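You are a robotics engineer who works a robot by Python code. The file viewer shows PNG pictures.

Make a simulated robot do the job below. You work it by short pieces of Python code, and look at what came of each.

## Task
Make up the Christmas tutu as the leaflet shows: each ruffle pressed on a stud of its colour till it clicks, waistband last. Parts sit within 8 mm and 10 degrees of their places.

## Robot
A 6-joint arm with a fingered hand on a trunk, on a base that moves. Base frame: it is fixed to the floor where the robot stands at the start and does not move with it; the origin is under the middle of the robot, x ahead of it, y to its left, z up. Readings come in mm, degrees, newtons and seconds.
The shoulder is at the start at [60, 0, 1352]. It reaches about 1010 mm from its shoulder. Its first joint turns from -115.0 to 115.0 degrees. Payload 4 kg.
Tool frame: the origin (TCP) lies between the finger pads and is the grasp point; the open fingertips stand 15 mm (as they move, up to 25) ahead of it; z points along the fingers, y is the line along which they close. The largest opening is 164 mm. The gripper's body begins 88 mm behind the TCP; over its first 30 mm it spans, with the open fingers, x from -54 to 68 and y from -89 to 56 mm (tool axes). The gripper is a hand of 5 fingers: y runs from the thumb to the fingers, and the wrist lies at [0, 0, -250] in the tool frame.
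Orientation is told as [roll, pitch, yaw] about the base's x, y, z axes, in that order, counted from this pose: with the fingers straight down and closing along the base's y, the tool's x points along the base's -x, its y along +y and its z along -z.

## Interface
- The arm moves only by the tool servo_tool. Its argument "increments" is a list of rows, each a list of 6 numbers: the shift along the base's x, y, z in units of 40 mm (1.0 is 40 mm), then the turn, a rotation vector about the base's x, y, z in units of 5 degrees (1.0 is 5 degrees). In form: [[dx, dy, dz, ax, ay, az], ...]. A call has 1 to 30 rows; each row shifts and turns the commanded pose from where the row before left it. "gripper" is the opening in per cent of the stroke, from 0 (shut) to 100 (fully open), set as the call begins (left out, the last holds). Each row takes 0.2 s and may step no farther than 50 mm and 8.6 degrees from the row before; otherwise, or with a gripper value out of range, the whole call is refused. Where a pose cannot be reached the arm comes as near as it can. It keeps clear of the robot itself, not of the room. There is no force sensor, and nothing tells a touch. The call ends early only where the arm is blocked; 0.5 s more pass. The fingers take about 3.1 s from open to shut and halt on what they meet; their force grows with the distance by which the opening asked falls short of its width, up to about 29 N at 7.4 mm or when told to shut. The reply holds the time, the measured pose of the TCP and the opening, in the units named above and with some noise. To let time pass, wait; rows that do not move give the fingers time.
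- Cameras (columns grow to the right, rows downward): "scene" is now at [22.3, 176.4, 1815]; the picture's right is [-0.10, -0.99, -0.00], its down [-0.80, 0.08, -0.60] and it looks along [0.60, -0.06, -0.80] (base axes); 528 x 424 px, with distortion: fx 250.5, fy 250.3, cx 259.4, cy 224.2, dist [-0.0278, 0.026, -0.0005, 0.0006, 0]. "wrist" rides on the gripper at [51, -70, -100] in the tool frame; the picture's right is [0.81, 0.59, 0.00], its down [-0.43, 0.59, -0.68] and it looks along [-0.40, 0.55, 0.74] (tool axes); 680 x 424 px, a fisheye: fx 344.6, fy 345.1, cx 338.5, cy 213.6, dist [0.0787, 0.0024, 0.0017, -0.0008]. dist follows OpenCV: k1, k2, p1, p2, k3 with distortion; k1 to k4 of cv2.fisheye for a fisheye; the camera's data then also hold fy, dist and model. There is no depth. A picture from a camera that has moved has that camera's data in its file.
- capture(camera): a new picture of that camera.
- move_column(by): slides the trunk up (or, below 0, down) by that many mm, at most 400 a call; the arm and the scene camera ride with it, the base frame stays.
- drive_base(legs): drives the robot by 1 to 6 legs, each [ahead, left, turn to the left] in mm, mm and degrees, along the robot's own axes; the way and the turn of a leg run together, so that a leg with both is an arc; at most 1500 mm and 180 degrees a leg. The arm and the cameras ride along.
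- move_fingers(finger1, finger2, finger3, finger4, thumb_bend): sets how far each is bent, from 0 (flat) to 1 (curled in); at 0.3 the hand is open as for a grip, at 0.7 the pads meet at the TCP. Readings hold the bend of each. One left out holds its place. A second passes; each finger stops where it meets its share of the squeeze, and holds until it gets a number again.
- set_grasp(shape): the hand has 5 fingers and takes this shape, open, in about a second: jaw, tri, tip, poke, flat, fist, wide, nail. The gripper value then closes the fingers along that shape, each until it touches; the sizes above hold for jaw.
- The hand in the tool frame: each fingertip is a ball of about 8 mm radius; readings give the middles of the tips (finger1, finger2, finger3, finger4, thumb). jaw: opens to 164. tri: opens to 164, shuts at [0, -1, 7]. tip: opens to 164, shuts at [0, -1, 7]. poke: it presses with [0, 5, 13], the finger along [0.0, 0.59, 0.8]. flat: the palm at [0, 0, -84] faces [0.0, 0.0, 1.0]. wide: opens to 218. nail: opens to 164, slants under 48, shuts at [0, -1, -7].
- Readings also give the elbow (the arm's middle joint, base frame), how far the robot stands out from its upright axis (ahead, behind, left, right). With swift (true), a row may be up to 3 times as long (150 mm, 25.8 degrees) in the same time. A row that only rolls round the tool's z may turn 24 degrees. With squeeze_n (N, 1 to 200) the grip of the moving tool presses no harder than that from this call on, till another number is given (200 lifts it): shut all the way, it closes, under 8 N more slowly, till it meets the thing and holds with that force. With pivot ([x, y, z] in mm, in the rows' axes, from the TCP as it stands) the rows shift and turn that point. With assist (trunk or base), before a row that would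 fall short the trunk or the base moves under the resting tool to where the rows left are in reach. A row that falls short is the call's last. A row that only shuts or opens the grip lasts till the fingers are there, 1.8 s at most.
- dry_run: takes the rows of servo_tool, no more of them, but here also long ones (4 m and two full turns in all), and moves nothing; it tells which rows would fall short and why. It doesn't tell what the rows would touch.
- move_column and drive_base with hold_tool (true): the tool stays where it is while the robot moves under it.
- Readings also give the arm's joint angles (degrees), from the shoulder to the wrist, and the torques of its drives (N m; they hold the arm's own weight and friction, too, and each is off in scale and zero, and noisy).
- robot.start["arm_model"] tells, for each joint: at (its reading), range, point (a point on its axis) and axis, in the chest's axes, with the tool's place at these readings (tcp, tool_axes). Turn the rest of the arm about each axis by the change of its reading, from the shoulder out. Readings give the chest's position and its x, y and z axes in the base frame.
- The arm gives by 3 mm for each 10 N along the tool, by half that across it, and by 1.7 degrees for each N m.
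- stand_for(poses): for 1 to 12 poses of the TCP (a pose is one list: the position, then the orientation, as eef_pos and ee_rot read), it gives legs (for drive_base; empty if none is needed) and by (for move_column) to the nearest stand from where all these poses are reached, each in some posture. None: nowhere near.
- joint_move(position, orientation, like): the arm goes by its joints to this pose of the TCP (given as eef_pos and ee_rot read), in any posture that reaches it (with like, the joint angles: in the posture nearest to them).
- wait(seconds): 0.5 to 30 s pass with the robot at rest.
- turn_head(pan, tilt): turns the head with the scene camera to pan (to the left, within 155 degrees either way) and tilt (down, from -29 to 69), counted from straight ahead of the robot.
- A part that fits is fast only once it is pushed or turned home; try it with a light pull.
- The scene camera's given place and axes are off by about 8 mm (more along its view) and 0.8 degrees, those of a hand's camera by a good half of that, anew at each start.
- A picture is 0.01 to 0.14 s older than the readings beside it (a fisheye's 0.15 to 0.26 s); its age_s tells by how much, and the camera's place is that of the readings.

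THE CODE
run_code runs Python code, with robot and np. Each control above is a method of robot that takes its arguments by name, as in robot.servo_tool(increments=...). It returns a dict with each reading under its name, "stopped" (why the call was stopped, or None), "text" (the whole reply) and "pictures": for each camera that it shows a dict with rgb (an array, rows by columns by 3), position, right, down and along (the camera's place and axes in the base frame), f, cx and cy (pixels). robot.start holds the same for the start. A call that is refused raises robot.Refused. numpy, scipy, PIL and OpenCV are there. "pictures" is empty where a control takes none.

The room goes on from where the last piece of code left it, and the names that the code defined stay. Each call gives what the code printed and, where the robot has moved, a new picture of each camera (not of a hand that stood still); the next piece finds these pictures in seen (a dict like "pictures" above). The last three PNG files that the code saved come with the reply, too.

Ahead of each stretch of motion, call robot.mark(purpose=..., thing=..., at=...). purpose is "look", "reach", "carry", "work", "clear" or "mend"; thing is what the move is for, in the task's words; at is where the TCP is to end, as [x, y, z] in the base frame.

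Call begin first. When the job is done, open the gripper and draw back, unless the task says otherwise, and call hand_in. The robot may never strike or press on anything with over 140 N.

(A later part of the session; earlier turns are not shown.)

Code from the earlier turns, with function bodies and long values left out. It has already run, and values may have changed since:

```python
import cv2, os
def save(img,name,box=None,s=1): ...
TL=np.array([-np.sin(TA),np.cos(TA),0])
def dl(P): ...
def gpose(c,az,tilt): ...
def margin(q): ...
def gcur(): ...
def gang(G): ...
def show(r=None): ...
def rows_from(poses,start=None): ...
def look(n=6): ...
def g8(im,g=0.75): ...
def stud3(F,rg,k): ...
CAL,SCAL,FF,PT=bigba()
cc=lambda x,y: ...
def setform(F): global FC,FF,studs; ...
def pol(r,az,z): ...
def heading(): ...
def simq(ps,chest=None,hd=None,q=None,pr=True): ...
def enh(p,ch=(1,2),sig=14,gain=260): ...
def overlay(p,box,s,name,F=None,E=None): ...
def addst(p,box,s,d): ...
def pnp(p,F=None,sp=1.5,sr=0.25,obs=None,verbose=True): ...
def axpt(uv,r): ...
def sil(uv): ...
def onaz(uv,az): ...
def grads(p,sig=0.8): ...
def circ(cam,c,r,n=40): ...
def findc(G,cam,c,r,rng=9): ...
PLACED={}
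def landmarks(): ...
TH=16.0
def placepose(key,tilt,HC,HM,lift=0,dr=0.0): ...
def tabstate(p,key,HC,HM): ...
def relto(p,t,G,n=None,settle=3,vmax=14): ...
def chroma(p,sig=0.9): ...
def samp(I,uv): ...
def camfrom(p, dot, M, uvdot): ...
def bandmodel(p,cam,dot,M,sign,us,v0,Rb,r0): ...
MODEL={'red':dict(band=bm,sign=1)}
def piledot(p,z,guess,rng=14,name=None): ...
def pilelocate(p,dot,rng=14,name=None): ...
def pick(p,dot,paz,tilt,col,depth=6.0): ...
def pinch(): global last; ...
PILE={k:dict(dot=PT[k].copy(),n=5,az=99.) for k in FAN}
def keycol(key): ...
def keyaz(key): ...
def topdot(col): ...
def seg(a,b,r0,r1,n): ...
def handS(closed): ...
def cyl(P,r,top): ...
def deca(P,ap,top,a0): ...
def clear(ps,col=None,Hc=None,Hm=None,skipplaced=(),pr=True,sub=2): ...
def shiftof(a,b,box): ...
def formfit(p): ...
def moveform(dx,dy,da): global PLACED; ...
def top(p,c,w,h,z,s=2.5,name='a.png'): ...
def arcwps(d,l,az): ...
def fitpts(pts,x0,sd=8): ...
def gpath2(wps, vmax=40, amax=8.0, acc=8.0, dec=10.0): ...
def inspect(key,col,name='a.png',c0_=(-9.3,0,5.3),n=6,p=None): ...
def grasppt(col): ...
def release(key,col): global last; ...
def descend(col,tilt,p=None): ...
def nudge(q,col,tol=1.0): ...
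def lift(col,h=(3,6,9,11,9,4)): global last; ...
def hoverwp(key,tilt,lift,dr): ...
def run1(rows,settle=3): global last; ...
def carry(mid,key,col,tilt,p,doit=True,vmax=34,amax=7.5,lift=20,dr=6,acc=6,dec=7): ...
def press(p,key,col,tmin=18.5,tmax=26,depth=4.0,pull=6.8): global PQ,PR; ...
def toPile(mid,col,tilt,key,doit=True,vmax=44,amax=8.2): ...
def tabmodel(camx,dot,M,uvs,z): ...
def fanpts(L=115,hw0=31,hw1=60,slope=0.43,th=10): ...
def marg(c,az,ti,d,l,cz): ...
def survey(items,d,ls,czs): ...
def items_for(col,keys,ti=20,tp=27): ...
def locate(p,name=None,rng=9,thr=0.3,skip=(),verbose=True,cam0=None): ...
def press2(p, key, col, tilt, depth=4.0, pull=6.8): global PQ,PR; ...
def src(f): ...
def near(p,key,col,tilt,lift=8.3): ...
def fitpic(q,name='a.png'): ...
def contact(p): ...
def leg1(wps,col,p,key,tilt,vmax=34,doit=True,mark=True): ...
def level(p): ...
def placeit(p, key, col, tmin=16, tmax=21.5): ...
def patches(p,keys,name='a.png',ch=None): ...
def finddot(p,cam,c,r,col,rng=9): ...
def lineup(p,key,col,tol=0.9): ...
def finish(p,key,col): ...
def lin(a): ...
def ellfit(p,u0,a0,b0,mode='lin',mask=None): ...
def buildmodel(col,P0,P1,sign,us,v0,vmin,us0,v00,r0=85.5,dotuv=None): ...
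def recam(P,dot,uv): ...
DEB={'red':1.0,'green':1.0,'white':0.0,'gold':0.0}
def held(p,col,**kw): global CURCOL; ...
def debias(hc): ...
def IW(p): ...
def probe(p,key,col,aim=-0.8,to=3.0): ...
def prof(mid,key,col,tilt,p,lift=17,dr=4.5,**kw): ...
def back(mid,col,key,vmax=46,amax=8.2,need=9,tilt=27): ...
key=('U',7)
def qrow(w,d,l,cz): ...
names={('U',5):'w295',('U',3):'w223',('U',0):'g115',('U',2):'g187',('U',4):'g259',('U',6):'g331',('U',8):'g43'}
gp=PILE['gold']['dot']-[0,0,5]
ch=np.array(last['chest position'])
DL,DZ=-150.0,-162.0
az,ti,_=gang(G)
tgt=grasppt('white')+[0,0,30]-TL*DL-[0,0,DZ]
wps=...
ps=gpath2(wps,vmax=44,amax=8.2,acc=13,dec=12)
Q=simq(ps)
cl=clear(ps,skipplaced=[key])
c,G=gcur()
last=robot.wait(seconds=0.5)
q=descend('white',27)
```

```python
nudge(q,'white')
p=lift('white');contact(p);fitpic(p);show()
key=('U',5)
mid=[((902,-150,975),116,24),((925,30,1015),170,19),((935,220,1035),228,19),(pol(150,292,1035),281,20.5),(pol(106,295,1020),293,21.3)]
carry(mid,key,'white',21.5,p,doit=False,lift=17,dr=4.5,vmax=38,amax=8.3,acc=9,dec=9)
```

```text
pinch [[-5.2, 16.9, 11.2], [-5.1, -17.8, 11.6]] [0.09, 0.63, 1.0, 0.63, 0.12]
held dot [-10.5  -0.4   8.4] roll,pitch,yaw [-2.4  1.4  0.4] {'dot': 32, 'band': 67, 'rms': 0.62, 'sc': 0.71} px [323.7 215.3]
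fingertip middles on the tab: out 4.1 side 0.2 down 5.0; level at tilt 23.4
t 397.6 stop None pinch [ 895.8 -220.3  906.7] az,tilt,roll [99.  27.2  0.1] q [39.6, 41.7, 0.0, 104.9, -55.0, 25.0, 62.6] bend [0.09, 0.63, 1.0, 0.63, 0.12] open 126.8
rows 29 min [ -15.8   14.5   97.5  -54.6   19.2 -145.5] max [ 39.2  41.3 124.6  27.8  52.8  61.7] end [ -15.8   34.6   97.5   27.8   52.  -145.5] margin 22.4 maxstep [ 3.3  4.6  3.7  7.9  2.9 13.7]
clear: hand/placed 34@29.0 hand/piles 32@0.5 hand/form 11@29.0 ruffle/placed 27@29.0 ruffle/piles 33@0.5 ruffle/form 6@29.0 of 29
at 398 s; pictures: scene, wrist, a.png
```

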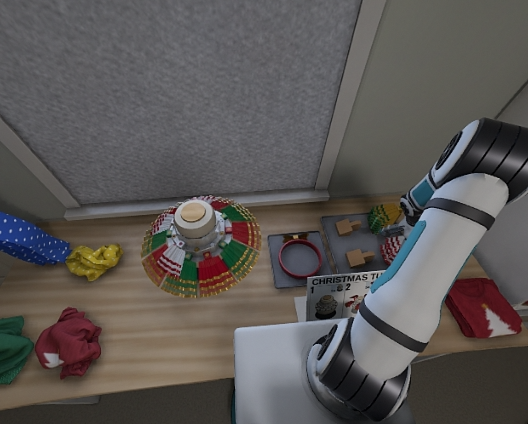

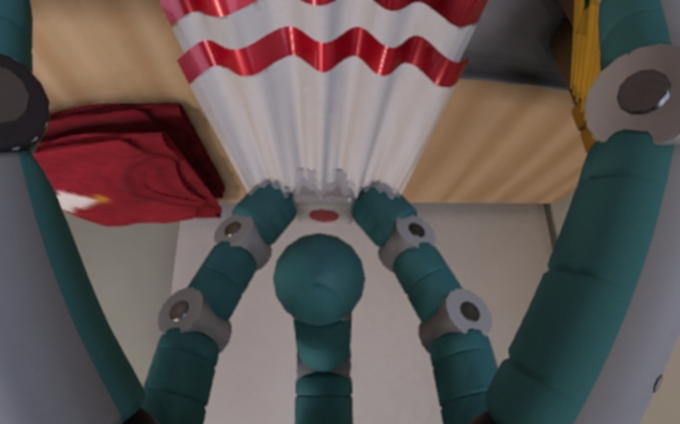

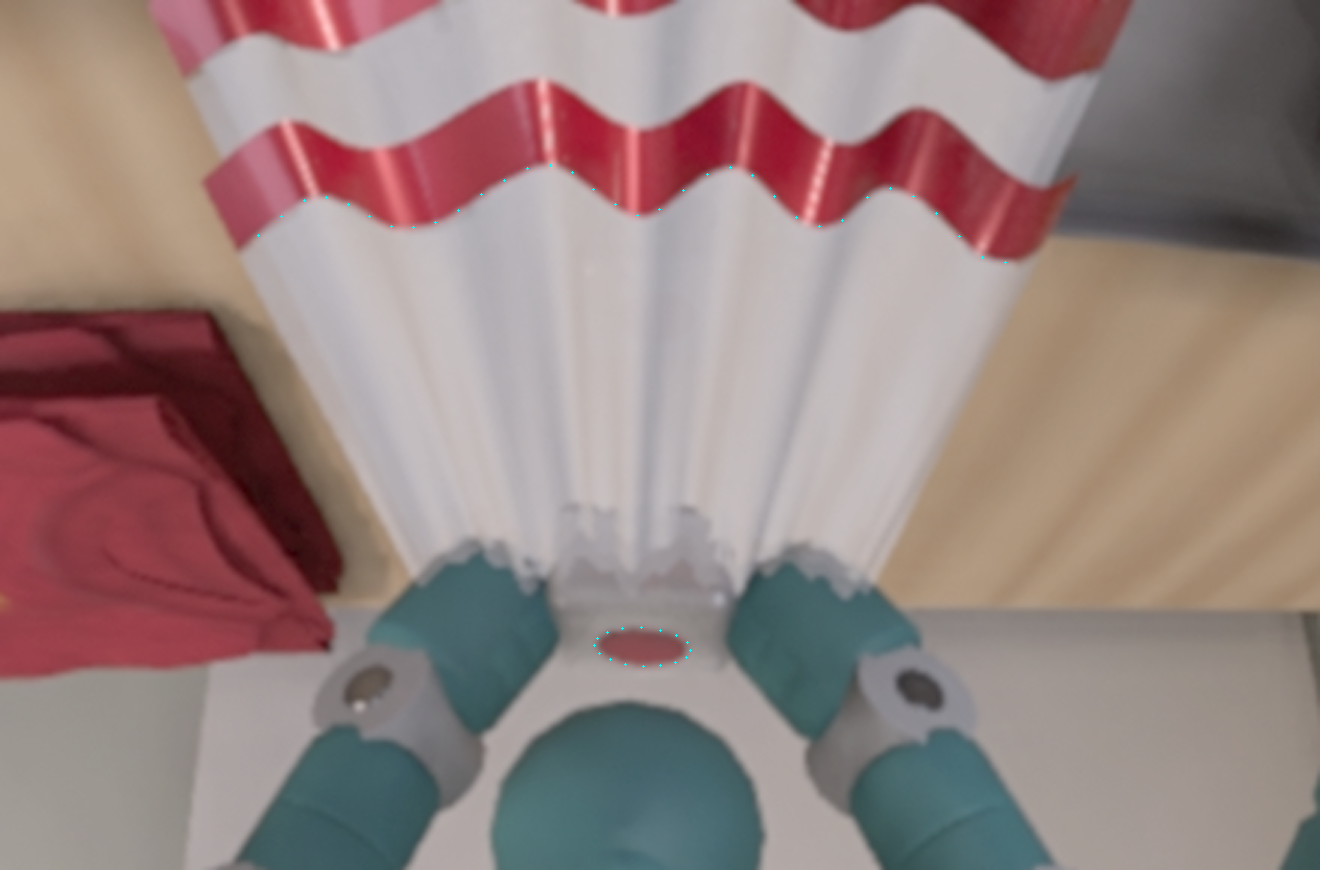

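```python
p=carry(mid,key,'white',21.5,p,lift=18,dr=5,vmax=37,amax=8.2,acc=8.5,dec=8.5)
p=placeit(p,key,'white',tmin=20,tmax=23);show()
```

```text
rows 29 min [ -15.8   14.5   97.4  -54.6   19.2 -145.5] max [ 39.2  41.4 124.6  27.8  52.8  61.7] end [ -15.8   34.6   97.4   27.7   52.1 -145.5] margin 22.4 maxstep [ 3.4  4.4  3.7  7.9  3.  13.7]
clear: hand/placed 35@29.0 hand/piles 32@0.5 hand/form 11@29.0 ruffle/placed 28@29.0 ruffle/piles 33@0.5 ruffle/form 6@29.0 of 29
t 405.1 stop None pinch [ 898.1  487.2 1003.8] az,tilt,roll [-64.8  21.4   0.1] q [-15.6, 33.9, 0.0, 98.1, 27.6, 51.9, -145.4] bend [0.09, 0.63, 1.0, 0.62, 0.12] open 126.8
loc [-0.25, -1.6, 0.1, 0.01, -0.06, 0.13] L4:0.90[0.0, -0.2] L7:0.81[0.4, 0.4] U4:0.83[0.1, 0.1] U6:0.82[-1.4, 0.1] U7:0.85[-0.1, -0.2]
held dot [-10.5  -0.7   8.3] roll,pitch,yaw [-2.4 -0.5  0.4] {'dot': 32, 'band': 67, 'rms': 0.81, 'sc': 0.83} px [323.1 215.3]
tab underside: out 5.7 side 0.2 up 16.1 | middle out 5.6 side -0.2 | roll,pitch,yaw [-2.5  0.2  0.7]
fingertip middles on the tab: out 4.2 side 0.4 down 4.9; level at tilt 21.5
loc [-1.06, -0.46, 0.7, 0.01, -0.03, 0.04] L4:0.90[0.0, -0.2] L7:0.79[0.1, 0.4] U4:0.77[0.1, 0.3] U6:0.84[-0.0, -0.2] U7:0.84[-0.1, -0.1]
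held dot [-10.4  -0.6   8.3] roll,pitch,yaw [-2.5 -0.3  0.6] {'dot': 32, 'band': 67, 'rms': 0.81, 'sc': 0.82} px [323.1 215.2]
tab underside: out -0.6 side 0.8 up 8.7 | middle out -0.7 side 0.8 | roll,pitch,yaw [-0.3  0.3 -0.2]
t 406.2 stop None pinch [892.5 492.5 997.7] az,tilt,roll [-63.9  21.3  -2.3] q [-16.3, 33.4, 0.0, 100.3, 29.2, 48.4, -148.1] bend [0.09, 0.63, 1.0, 0.63, 0.12] open 126.8
at 406 s; pictures: scene, wrist, a.png
```

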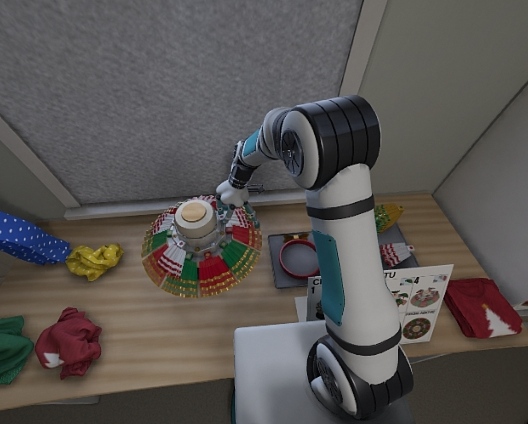

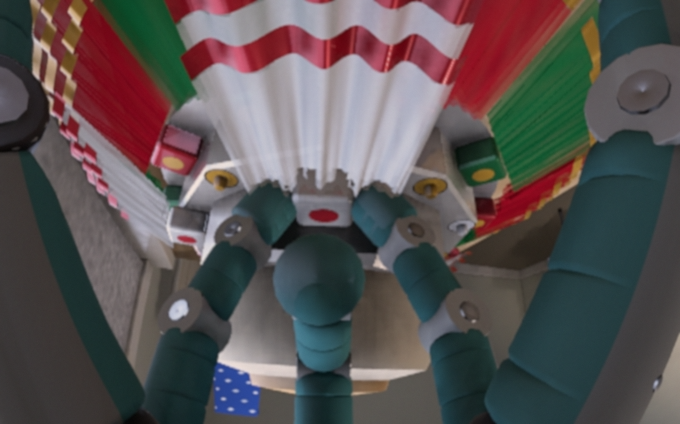

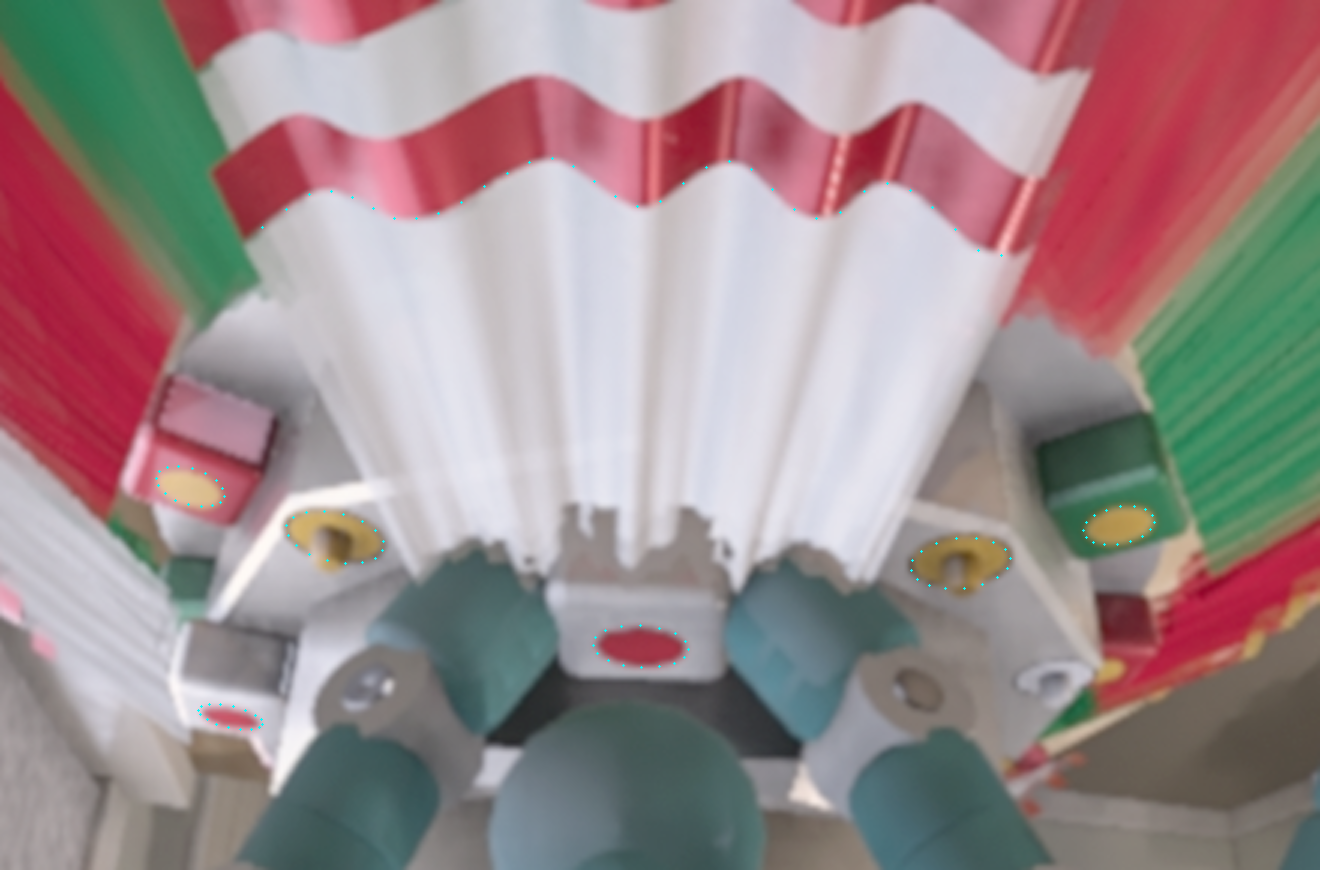

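```python
ok=finish(p,key,'white')
```

```text
loc [-0.99, -1.02, -0.22, 0.06, -0.01, 0.09] L4:0.90[-0.0, 0.2] L7:0.85[-0.1, 0.9] U4:0.82[0.1, -0.3] U6:0.85[0.0, -0.2] U7:0.83[0.0, -0.0]
held dot [-11.1  -0.5   7.2] roll,pitch,yaw [-2.4 -0.3  0.5] {'dot': 32, 'band': 67, 'rms': 0.78, 'sc': 0.8} px [323.6 218.3]
tab underside: out -0.6 side -0.2 up -0.5 | middle out -0.6 side -0.2 | roll,pitch,yaw [-0.3  0.3 -0.1]
pressed: hand sank 10.4 of 12.7 dtorque [-0.4  3.2  0.2  0.6 -0.2 -0.4 -0. ]
loc [-0.87, 0.26, 0.62, 0.02, -0.0, 0.18] L4:0.90[0.0, 0.1] L7:0.79[-0.2, 0.5] U4:0.82[-0.0, -0.3] U6:0.84[0.2, -0.1] U7:0.83[0.0, -0.0]
held dot [-9.6 -0.5  9.4] roll,pitch,yaw [-2.2 -0.3  0.6] {'dot': 32, 'band': 67, 'rms': 0.8, 'sc': 0.82} px [323.5 211.9]
tab underside: out -0.4 side -0.1 up -0.4 | middle out -0.5 side -0.1 | roll,pitch,yaw [-0.1  0.4 -0.1]
pulled 6.8: hand rose 2.6, tab rose 0.1 dtorque [ 1.5 -2.7  0.2 -2.4  0.1 -0.1 -0.1]
CLICKED
t 409.1 stop None pinch [894.7 492.  989.7] az,tilt,roll [-63.9  21.2  -2.2] q [-16.3, 34.2, 0.0, 100.2, 29.4, 47.8, -148.5] bend [0.09, 0.63, 1.0, 0.63, 0.12] open 126.8
at 409 s; pictures: scene, wrist, b.png
```

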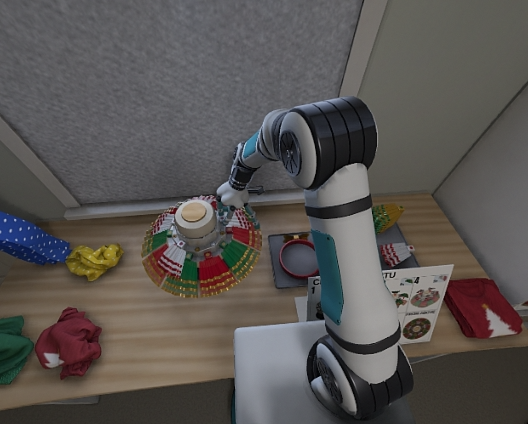

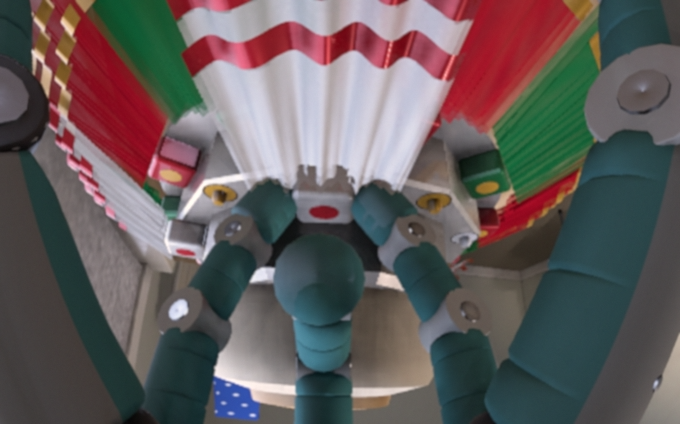

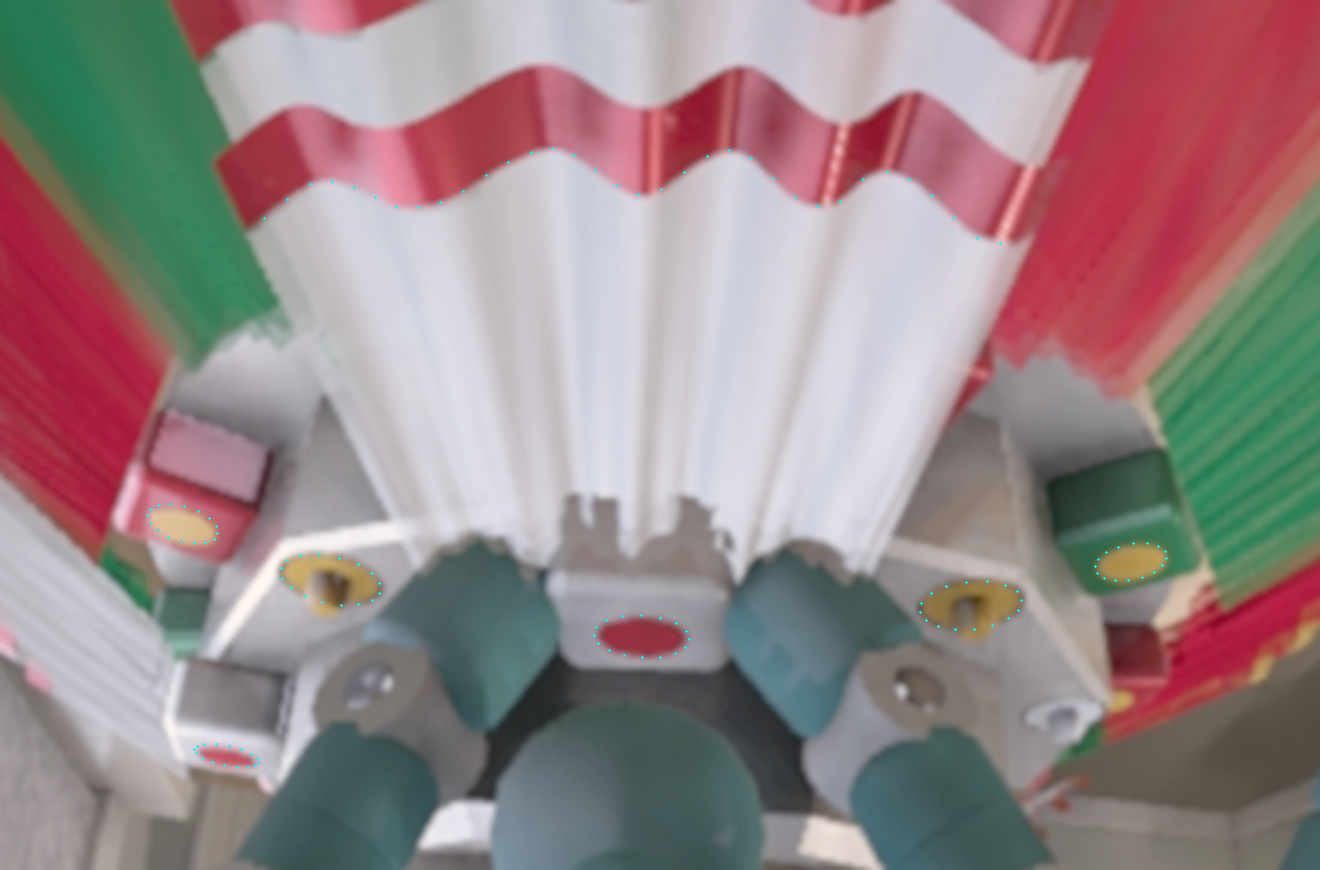

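```python
mid=[(pol(125,293,1035),285,20),((935,220,1025),228,19),((925,30,1000),170,19),((902,-150,940),118,24)]
back(mid,'white',key,vmax=46,amax=8.3)
p=look(6);s,sh=pilelocate(p,topdot('white'));save(cv2.resize(g8(p['rgb'],0.8),None,fx=2,fy=2,interpolation=cv2.INTER_CUBIC),'a.png')
```

```text
rows 28 min [ -16.2   16.2   97.5  -59.    15.7 -146.1] max [ 39.8  46.  124.6  27.9  53.5  66.8] end [ 39.8  46.  103.  -59.   23.7  66.8] margin 22.4 maxstep [ 3.7  4.8  4.  10.4  2.9 16.1]
clear: hand/placed 29@0.5 hand/piles 21@28.0 hand/form 4@0.5 of 28
[  4.   4.   5.   8.  19.  30.  41.  53.  66.  79.  89.  95. 101. 106. 112. 118. 123. 130. 137. 139. 136. 134.]
rows 28 min [ -16.2   16.3   97.3  -59.    15.7 -146. ] max [ 39.8  46.  124.6  27.9  53.7  66.8] end [ 39.8  46.  102.9 -59.   23.7  66.8] margin 22.4 maxstep [ 3.7  4.8  4.  10.4  2.9 16.1]
clear: hand/placed 31@0.5 hand/piles 21@28.0 hand/form 4@0.5 of 28
t 417.1 stop None pinch [ 894.4 -224.1  878.8] az,tilt,roll [99.  27.3 -0.4] q [39.6, 45.6, 0.0, 103.4, -59.7, 24.1, 67.5] bend [0.09, 0.6, 1.0, 0.6, 0.12] open 126.8
pile dot score 0.88 px [329.2 154.3] shift [-0.2 -1.2  2. ]
at 417 s; pictures: scene, wrist, a.png
```

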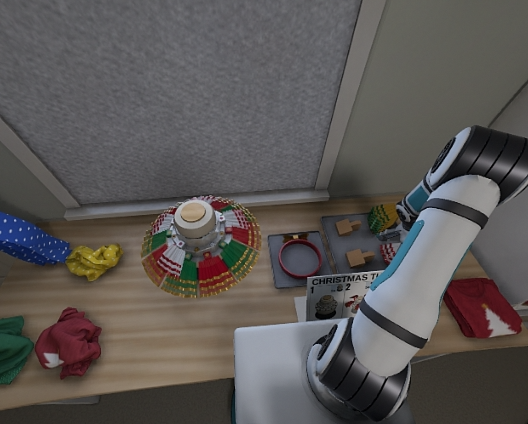

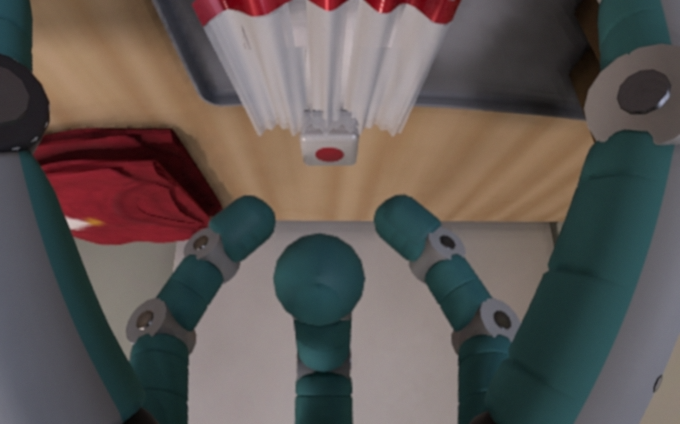

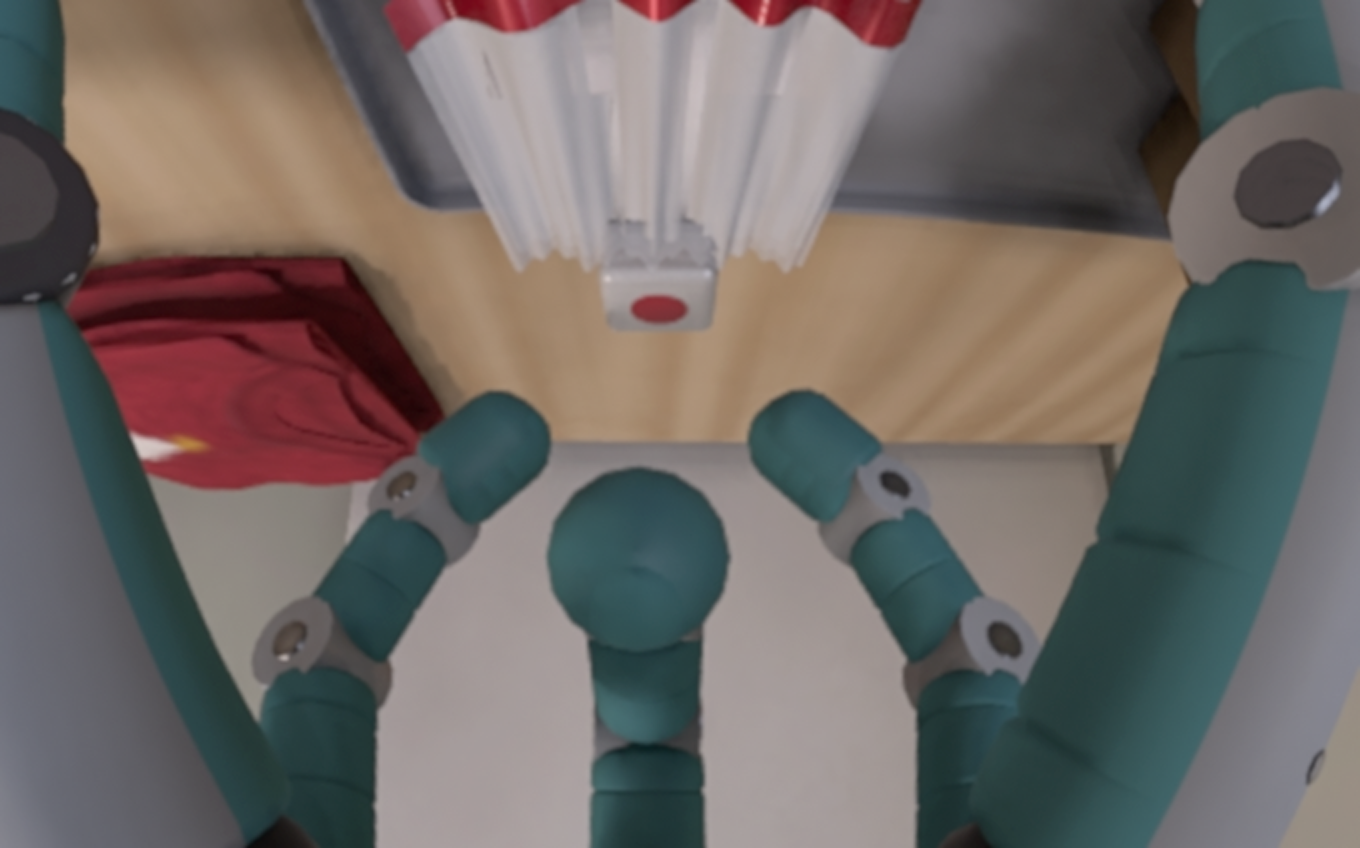

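```python
GDN=5.3
q=descend('white',27,p);assert q['hq']['band']>55 and np.abs(q['g']-[3,0,5.5]).max()<3
nudge(q,'white')
p=lift('white');contact(p);fitpic(p);show()
key=('U',3)
mid=[((902,-150,965),112,24),((895,50,1020),150,18),((848,300,1045),195,17),(pol(135,229,1038),218,19)]
carry(mid,key,'white',21.5,p,doit=False,lift=17,dr=4.5,vmax=37,acc=7,dec=8)
```

```text
pile dot score 0.88 px [329.2 154.3] shift [-0.2 -1.2  2. ]
held dot [-14.2   1.1   4.8] roll,pitch,yaw [-0.2  3.9  0.4] {'dot': 32, 'band': 67, 'rms': 0.68, 'sc': 0.5} px [327.4 228.1]
pinch point on the tab: out 4.7 side -0.8 down 5.6
pinch [[-4.3, 16.9, 10.9], [-4.0, -18.2, 10.7]] [0.09, 0.64, 1.0, 0.62, 0.12]
held dot [-10.7  -1.1   7.1] roll,pitch,yaw [-2.5  1.2 -1.5] {'dot': 32, 'band': 67, 'rms': 0.66, 'sc': 0.7} px [321.9 217.7]
fingertip middles on the tab: out 3.7 side 0.9 down 6.2; level at tilt 23.2
t 422.6 stop None pinch [ 897.1 -220.6  890.3] az,tilt,roll [99.  26.8  0.2] q [39.6, 44.0, 0.0, 104.0, -56.7, 24.2, 64.7] bend [0.09, 0.64, 1.0, 0.62, 0.12] open 126.8
rows 27 min [-35.2   2.2 104.2 -56.   14.3 -36.8] max [ 39.2  43.7 136.6   0.6  24.9  63.8] end [-35.   14.5 129.8   0.6  14.3 -36.8] margin 10.4 maxstep [5.  4.4 3.7 5.7 2.9 9.2]
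clear: hand/placed 34@27.0 hand/piles 30@0.5 hand/form 11@27.0 ruffle/placed 27@27.0 ruffle/form 6@27.0 of 27
at 423 s; pictures: scene, wrist, a.png
```

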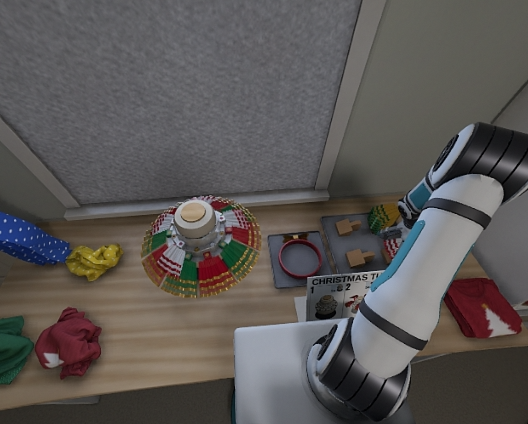

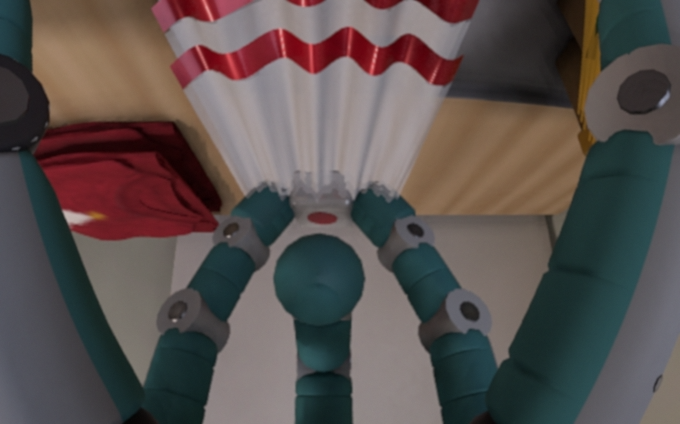

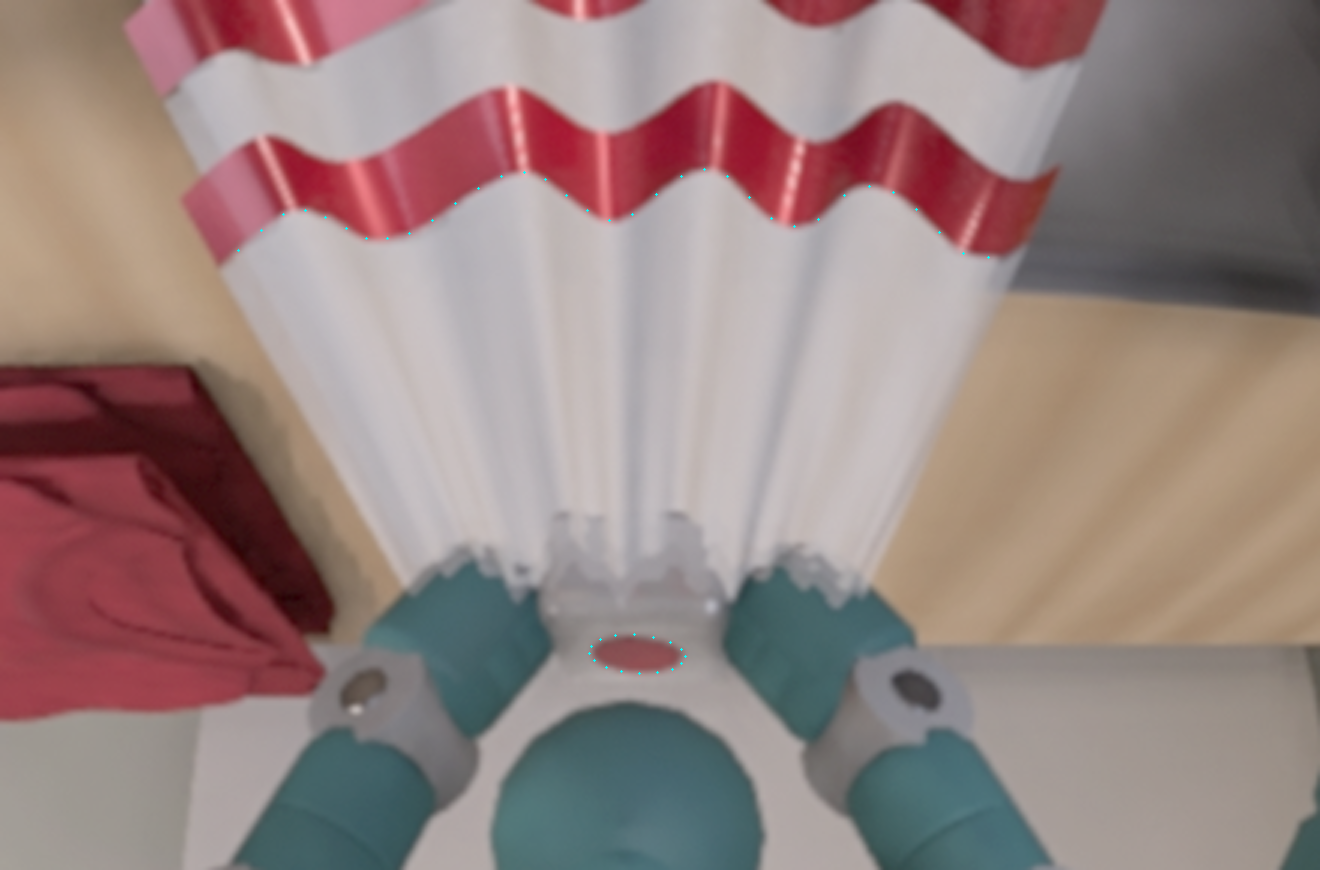

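```python
p=carry(mid,key,'white',21.5,p,lift=17,dr=4.5,vmax=37,acc=7,dec=8)
p=placeit(p,key,'white',tmin=20,tmax=22);show()
```

```text
rows 27 min [-35.2   2.2 104.2 -56.   14.3 -36.8] max [ 39.2  43.7 136.6   0.6  24.9  63.8] end [-35.   14.5 129.8   0.6  14.3 -36.8] margin 10.4 maxstep [5.  4.4 3.7 5.7 2.9 9.2]
clear: hand/placed 34@27.0 hand/piles 30@0.5 hand/form 11@27.0 ruffle/placed 27@27.0 ruffle/form 6@27.0 of 27
t 429.4 stop None pinch [ 791.4  505.9 1003.8] az,tilt,roll [-136.9   21.7    0.2] q [-34.6, 13.9, 0.0, 130.5, 1.0, 13.9, -37.2] bend [0.09, 0.64, 1.0, 0.62, 0.12] open 126.8
loc [1.51, -0.18, 1.92, 0.04, 0.03, 0.12] L2:0.88[-0.3, 0.1] L5:0.85[-0.0, 0.2] U1:0.85[0.3, 0.0] U2:0.70[0.1, -1.2] U5:0.83[-0.1, -0.1]
held dot [-10.7  -1.1   7. ] roll,pitch,yaw [-2.6 -0.1 -1.8] {'dot': 32, 'band': 67, 'rms': 0.81, 'sc': 0.8} px [321.9 218. ]
tab underside: out 3.7 side -0.5 up 16.3 | middle out 3.7 side -0.9 | roll,pitch,yaw [-2.7  0.1 -1.5]
fingertip middles on the tab: out 3.8 side 1.0 down 6.3; level at tilt 21.9
loc [-0.14, -0.72, 1.62, 0.05, -0.0, 0.2] L2:0.87[-0.3, 0.3] L5:0.85[-0.1, 0.3] U1:0.85[0.2, -0.1] U2:0.68[0.4, -1.4] U4:0.78[-2.4, -0.2] U5:0.84[0.1, 0.0]
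held dot [-10.7  -1.1   6.9] roll,pitch,yaw [-2.5 -0.3 -1.8] {'dot': 32, 'band': 67, 'rms': 0.78, 'sc': 0.78} px [321.9 218. ]
tab underside: out 0.5 side -1.3 up 8.6 | middle out 0.5 side -1.3 | roll,pitch,yaw [-0.2  0.  -0.2]
t 430.4 stop None pinch [791.2 511.3 996.2] az,tilt,roll [-138.2   21.6   -2.6] q [-36.8, 15.5, 0.0, 129.8, -15.0, 13.4, -19.4] bend [0.09, 0.64, 1.0, 0.62, 0.12] open 126.8
at 430 s; pictures: scene, wrist, a.png
```

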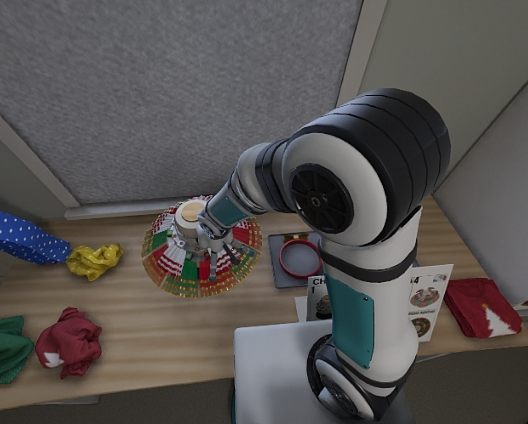

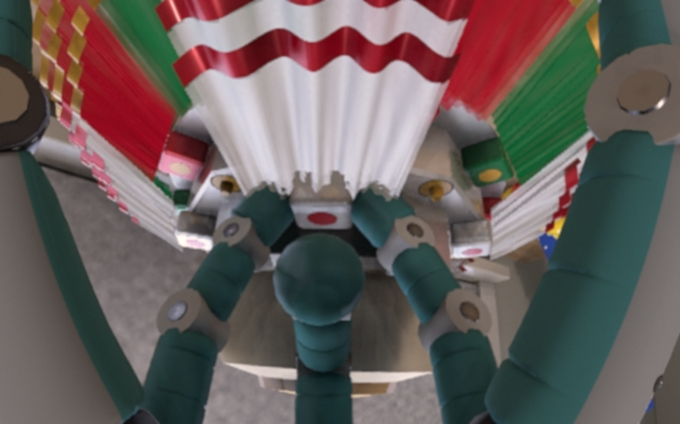

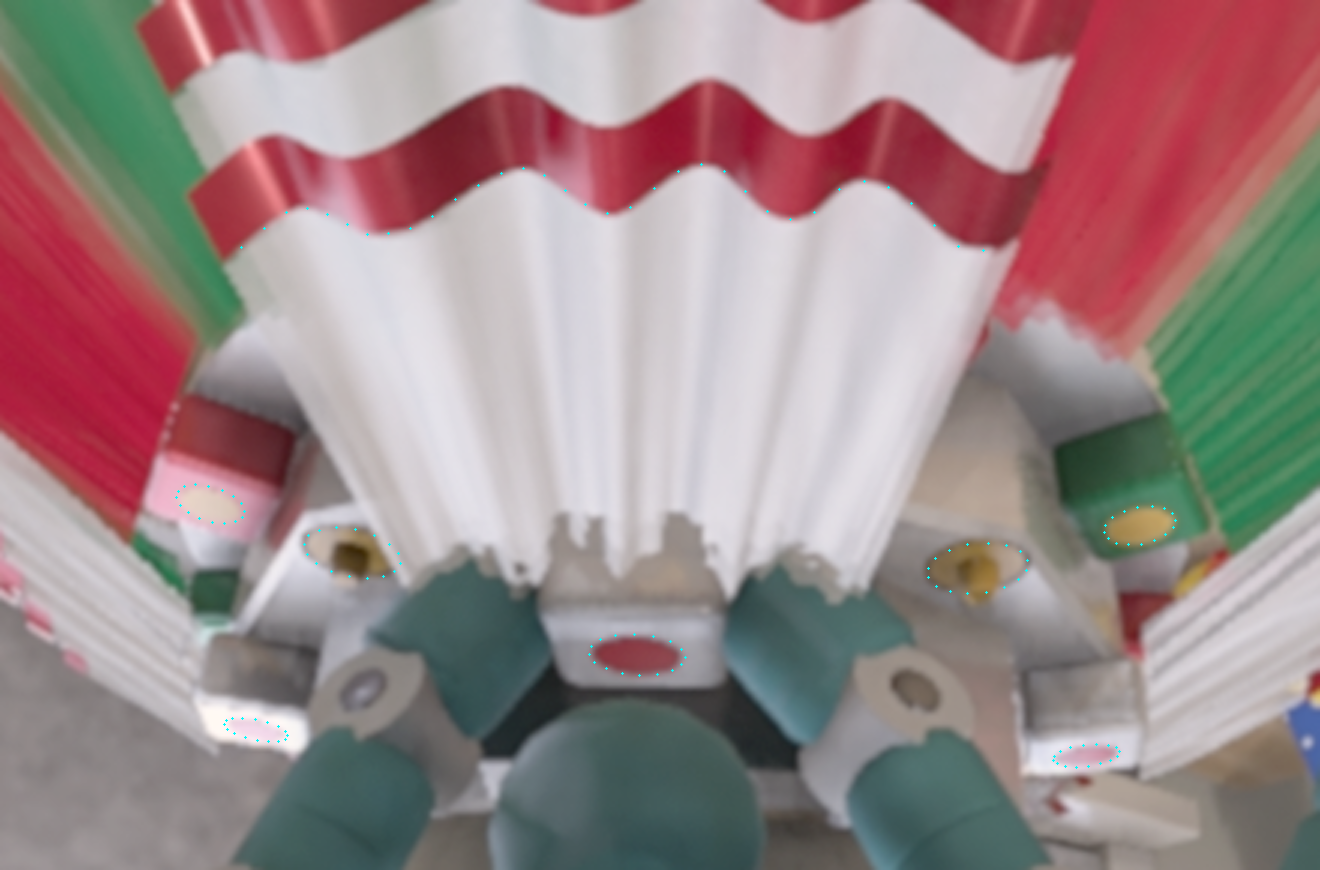

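```python
ok=finish(p,key,'white')
```

```text
loc [-0.5, -0.67, 1.69, 0.12, -0.01, 0.18] L2:0.88[-0.3, 0.3] L5:0.85[0.1, 0.5] U1:0.85[0.3, -0.1] U2:0.72[0.3, -1.2] U4:0.84[-0.2, -0.4] U5:0.81[-0.1, 0.1]
held dot [-10.7  -1.1   6.9] roll,pitch,yaw [-2.6 -0.2 -1.8] {'dot': 32, 'band': 67, 'rms': 0.76, 'sc': 0.76} px [321.9 218. ]
tab underside: out -1.1 side -0.1 up 7.6 | middle out -1.2 side -0.1 | roll,pitch,yaw [-0.2  0.1 -0.2]
loc [-0.81, 0.75, 1.24, 0.06, -0.09, 0.23] L2:0.87[-0.2, 0.2] L5:0.85[-0.0, 0.2] U1:0.85[0.2, 0.0] U2:0.76[0.1, -1.3] U4:0.82[-0.3, -1.0] U5:0.78[0.5, 0.2]
held dot [-11.2  -1.3   6.1] roll,pitch,yaw [-2.4 -0.  -1.8] {'dot': 32, 'band': 67, 'rms': 0.72, 'sc': 0.74} px [321.3 220.5]
tab underside: out -0.7 side -0.3 up -0.7 | middle out -0.7 side -0.3 | roll,pitch,yaw [-0.   0.2 -0.2]
pressed: hand sank 9.3 of 11.6 dtorque [-0.5  2.3  0.3  2.  -0.   0.4  0. ]
loc [0.08, 0.54, 1.15, 0.06, 0.02, 0.26] L2:0.87[-0.4, 0.3] L5:0.85[-0.1, 0.3] U1:0.85[0.2, -0.1] U2:0.71[0.4, -1.6] U4:0.83[-0.1, -0.8] U5:0.78[0.1, 0.2]
held dot [-10.   -0.5   8.4] roll,pitch,yaw [-2.4 -0.2 -1.7] {'dot': 32, 'band': 67, 'rms': 0.72, 'sc': 0.76} px [323.4 214.3]
tab underside: out -0.7 side -0.3 up -0.7 | middle out -0.7 side -0.3 | roll,pitch,yaw [-0.   0.3 -0.2]
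pulled 6.8: hand rose 2.6, tab rose 0.0 dtorque [ 0.8 -2.9 -0.3 -1.   0.  -0.2 -0. ]
CLICKED
t 434.1 stop None pinch [794.  512.6 988.1] az,tilt,roll [-138.1   21.6   -2.5] q [-36.8, 16.6, 0.0, 129.7, -15.8, 12.6, -18.6] bend [0.09, 0.63, 1.0, 0.62, 0.12] open 126.8
at 434 s; pictures: scene, wrist, a.png, b.png
```

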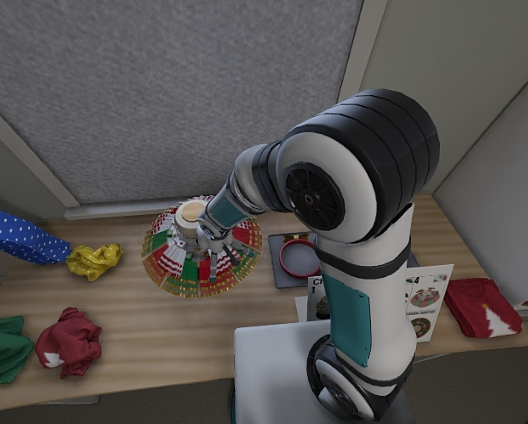

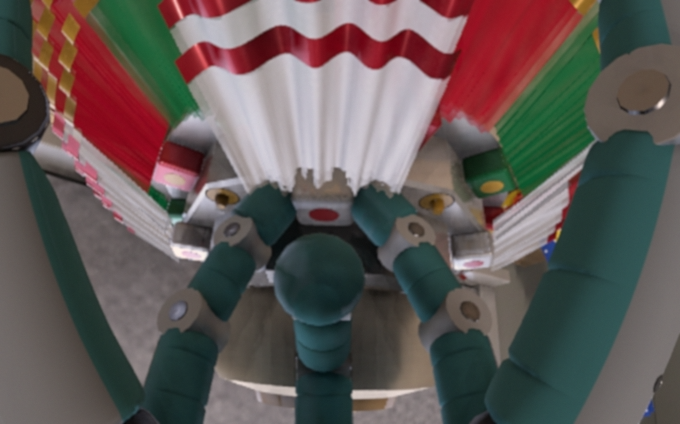

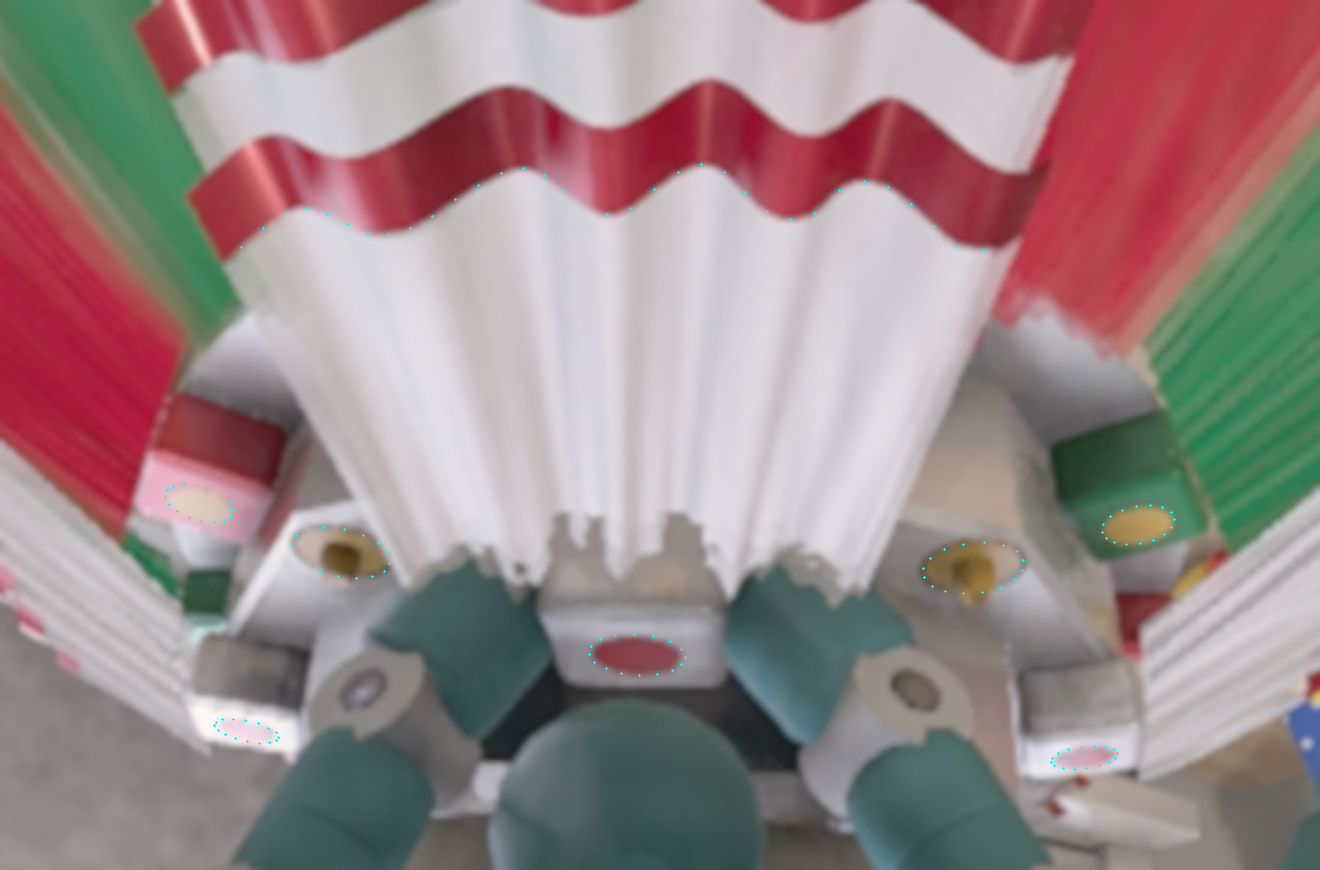

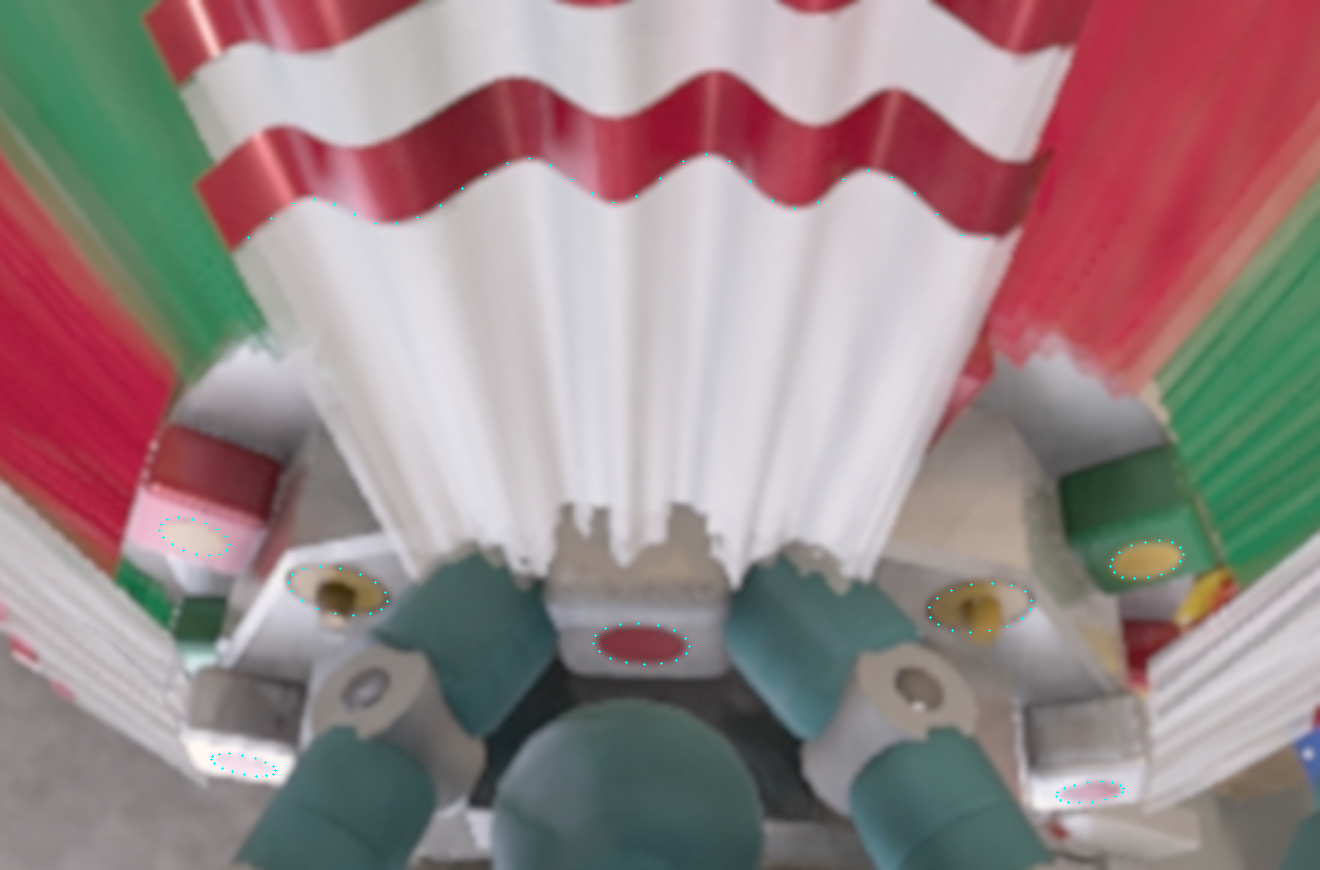

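```python
def IG(p): return cv2.GaussianBlur(p['rgb'].astype(np.float32)@np.array([-1,0.7,0.3],np.float32),(0,0),0.8)/90
MODEL['gold']={'band':MODEL['white']['band'].copy(),'sign':1,'I':IG};DEB['gold']=1.7
PILE['gold']['dot']=PILE['gold']['dot']+[-0.8,1.0,-0.3]
mid=[(pol(122,232,1042),217,18),((870,290,1040),188,17),((965,30,1020),142,20),((1035,-150,975),106,25.5)]
back(mid,'gold',key,vmax=46)
p=look(6);s,sh=pilelocate(p,topdot('gold'));save(cv2.resize(g8(p['rgb'],0.8),None,fx=2,fy=2,interpolation=cv2.INTER_CUBIC),'b.png');PD0=p
q=descend('gold',27,p);fitpic(q);show();PD1=q
```

```text
rows 22 min [-35.1   4.   75.  -35.4  12.9 -32.9] max [ 31.   53.9 134.8  -1.8  41.8  47.1] end [ 31.   53.9  75.  -35.4  41.8  47.1] margin 12.2 maxstep [5.7 6.1 7.9 3.4 6.7 8. ]
clear: hand/placed 28@0.5 hand/piles 21@22.0 hand/form 4@1.0 of 22
[ 4.  4.  4.  6. 20. 35. 46. 57. 62. 75. 85. 81. 81. 83. 86. 88. 89. 91. 92. 94. 97. 99.]
rows 22 min [-35.2   4.   75.  -35.4  12.9 -32.6] max [ 30.9  54.  134.7  -2.   41.8  47.1] end [ 30.9  54.   75.  -35.4  41.8  47.1] margin 12.3 maxstep [5.7 6.1 7.9 3.4 6.9 7.9]
clear: hand/placed 29@0.5 hand/piles 21@22.0 hand/form 5@1.0 of 22
t 441.1 stop None pinch [1045.3 -197.7  941.2] az,tilt,roll [99.1 27.1  0. ] q [30.8, 53.0, 0.0, 76.3, -35.7, 41.4, 47.7] bend [0.09, 0.6, 1.0, 0.6, 0.12] open 126.8
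pile dot score 0.85 px [324.9 157.5] shift [ 0.5 -0.9  1.7]
pile dot score 0.85 px [324.9 157.5] shift [ 0.5 -0.9  1.7]
held dot [-11.9   0.6   1.3] roll,pitch,yaw [-0.4  3.6  1.2] {'dot': 25, 'band': 67, 'rms': 0.73, 'sc': 0.3} px [325.9 230.2]
pinch point on the tab: out 1.2 side -0.3 down 7.7
t 442.4 stop None pinch [1044.4 -197.8  911.5] az,tilt,roll [99. 27. -0.] q [30.8, 56.1, 0.0, 75.6, -37.2, 39.7, 49.8] bend [0.09, 0.6, 1.0, 0.6, 0.12] open 126.8
at 442 s; pictures: scene, wrist, b.png, a.png
```

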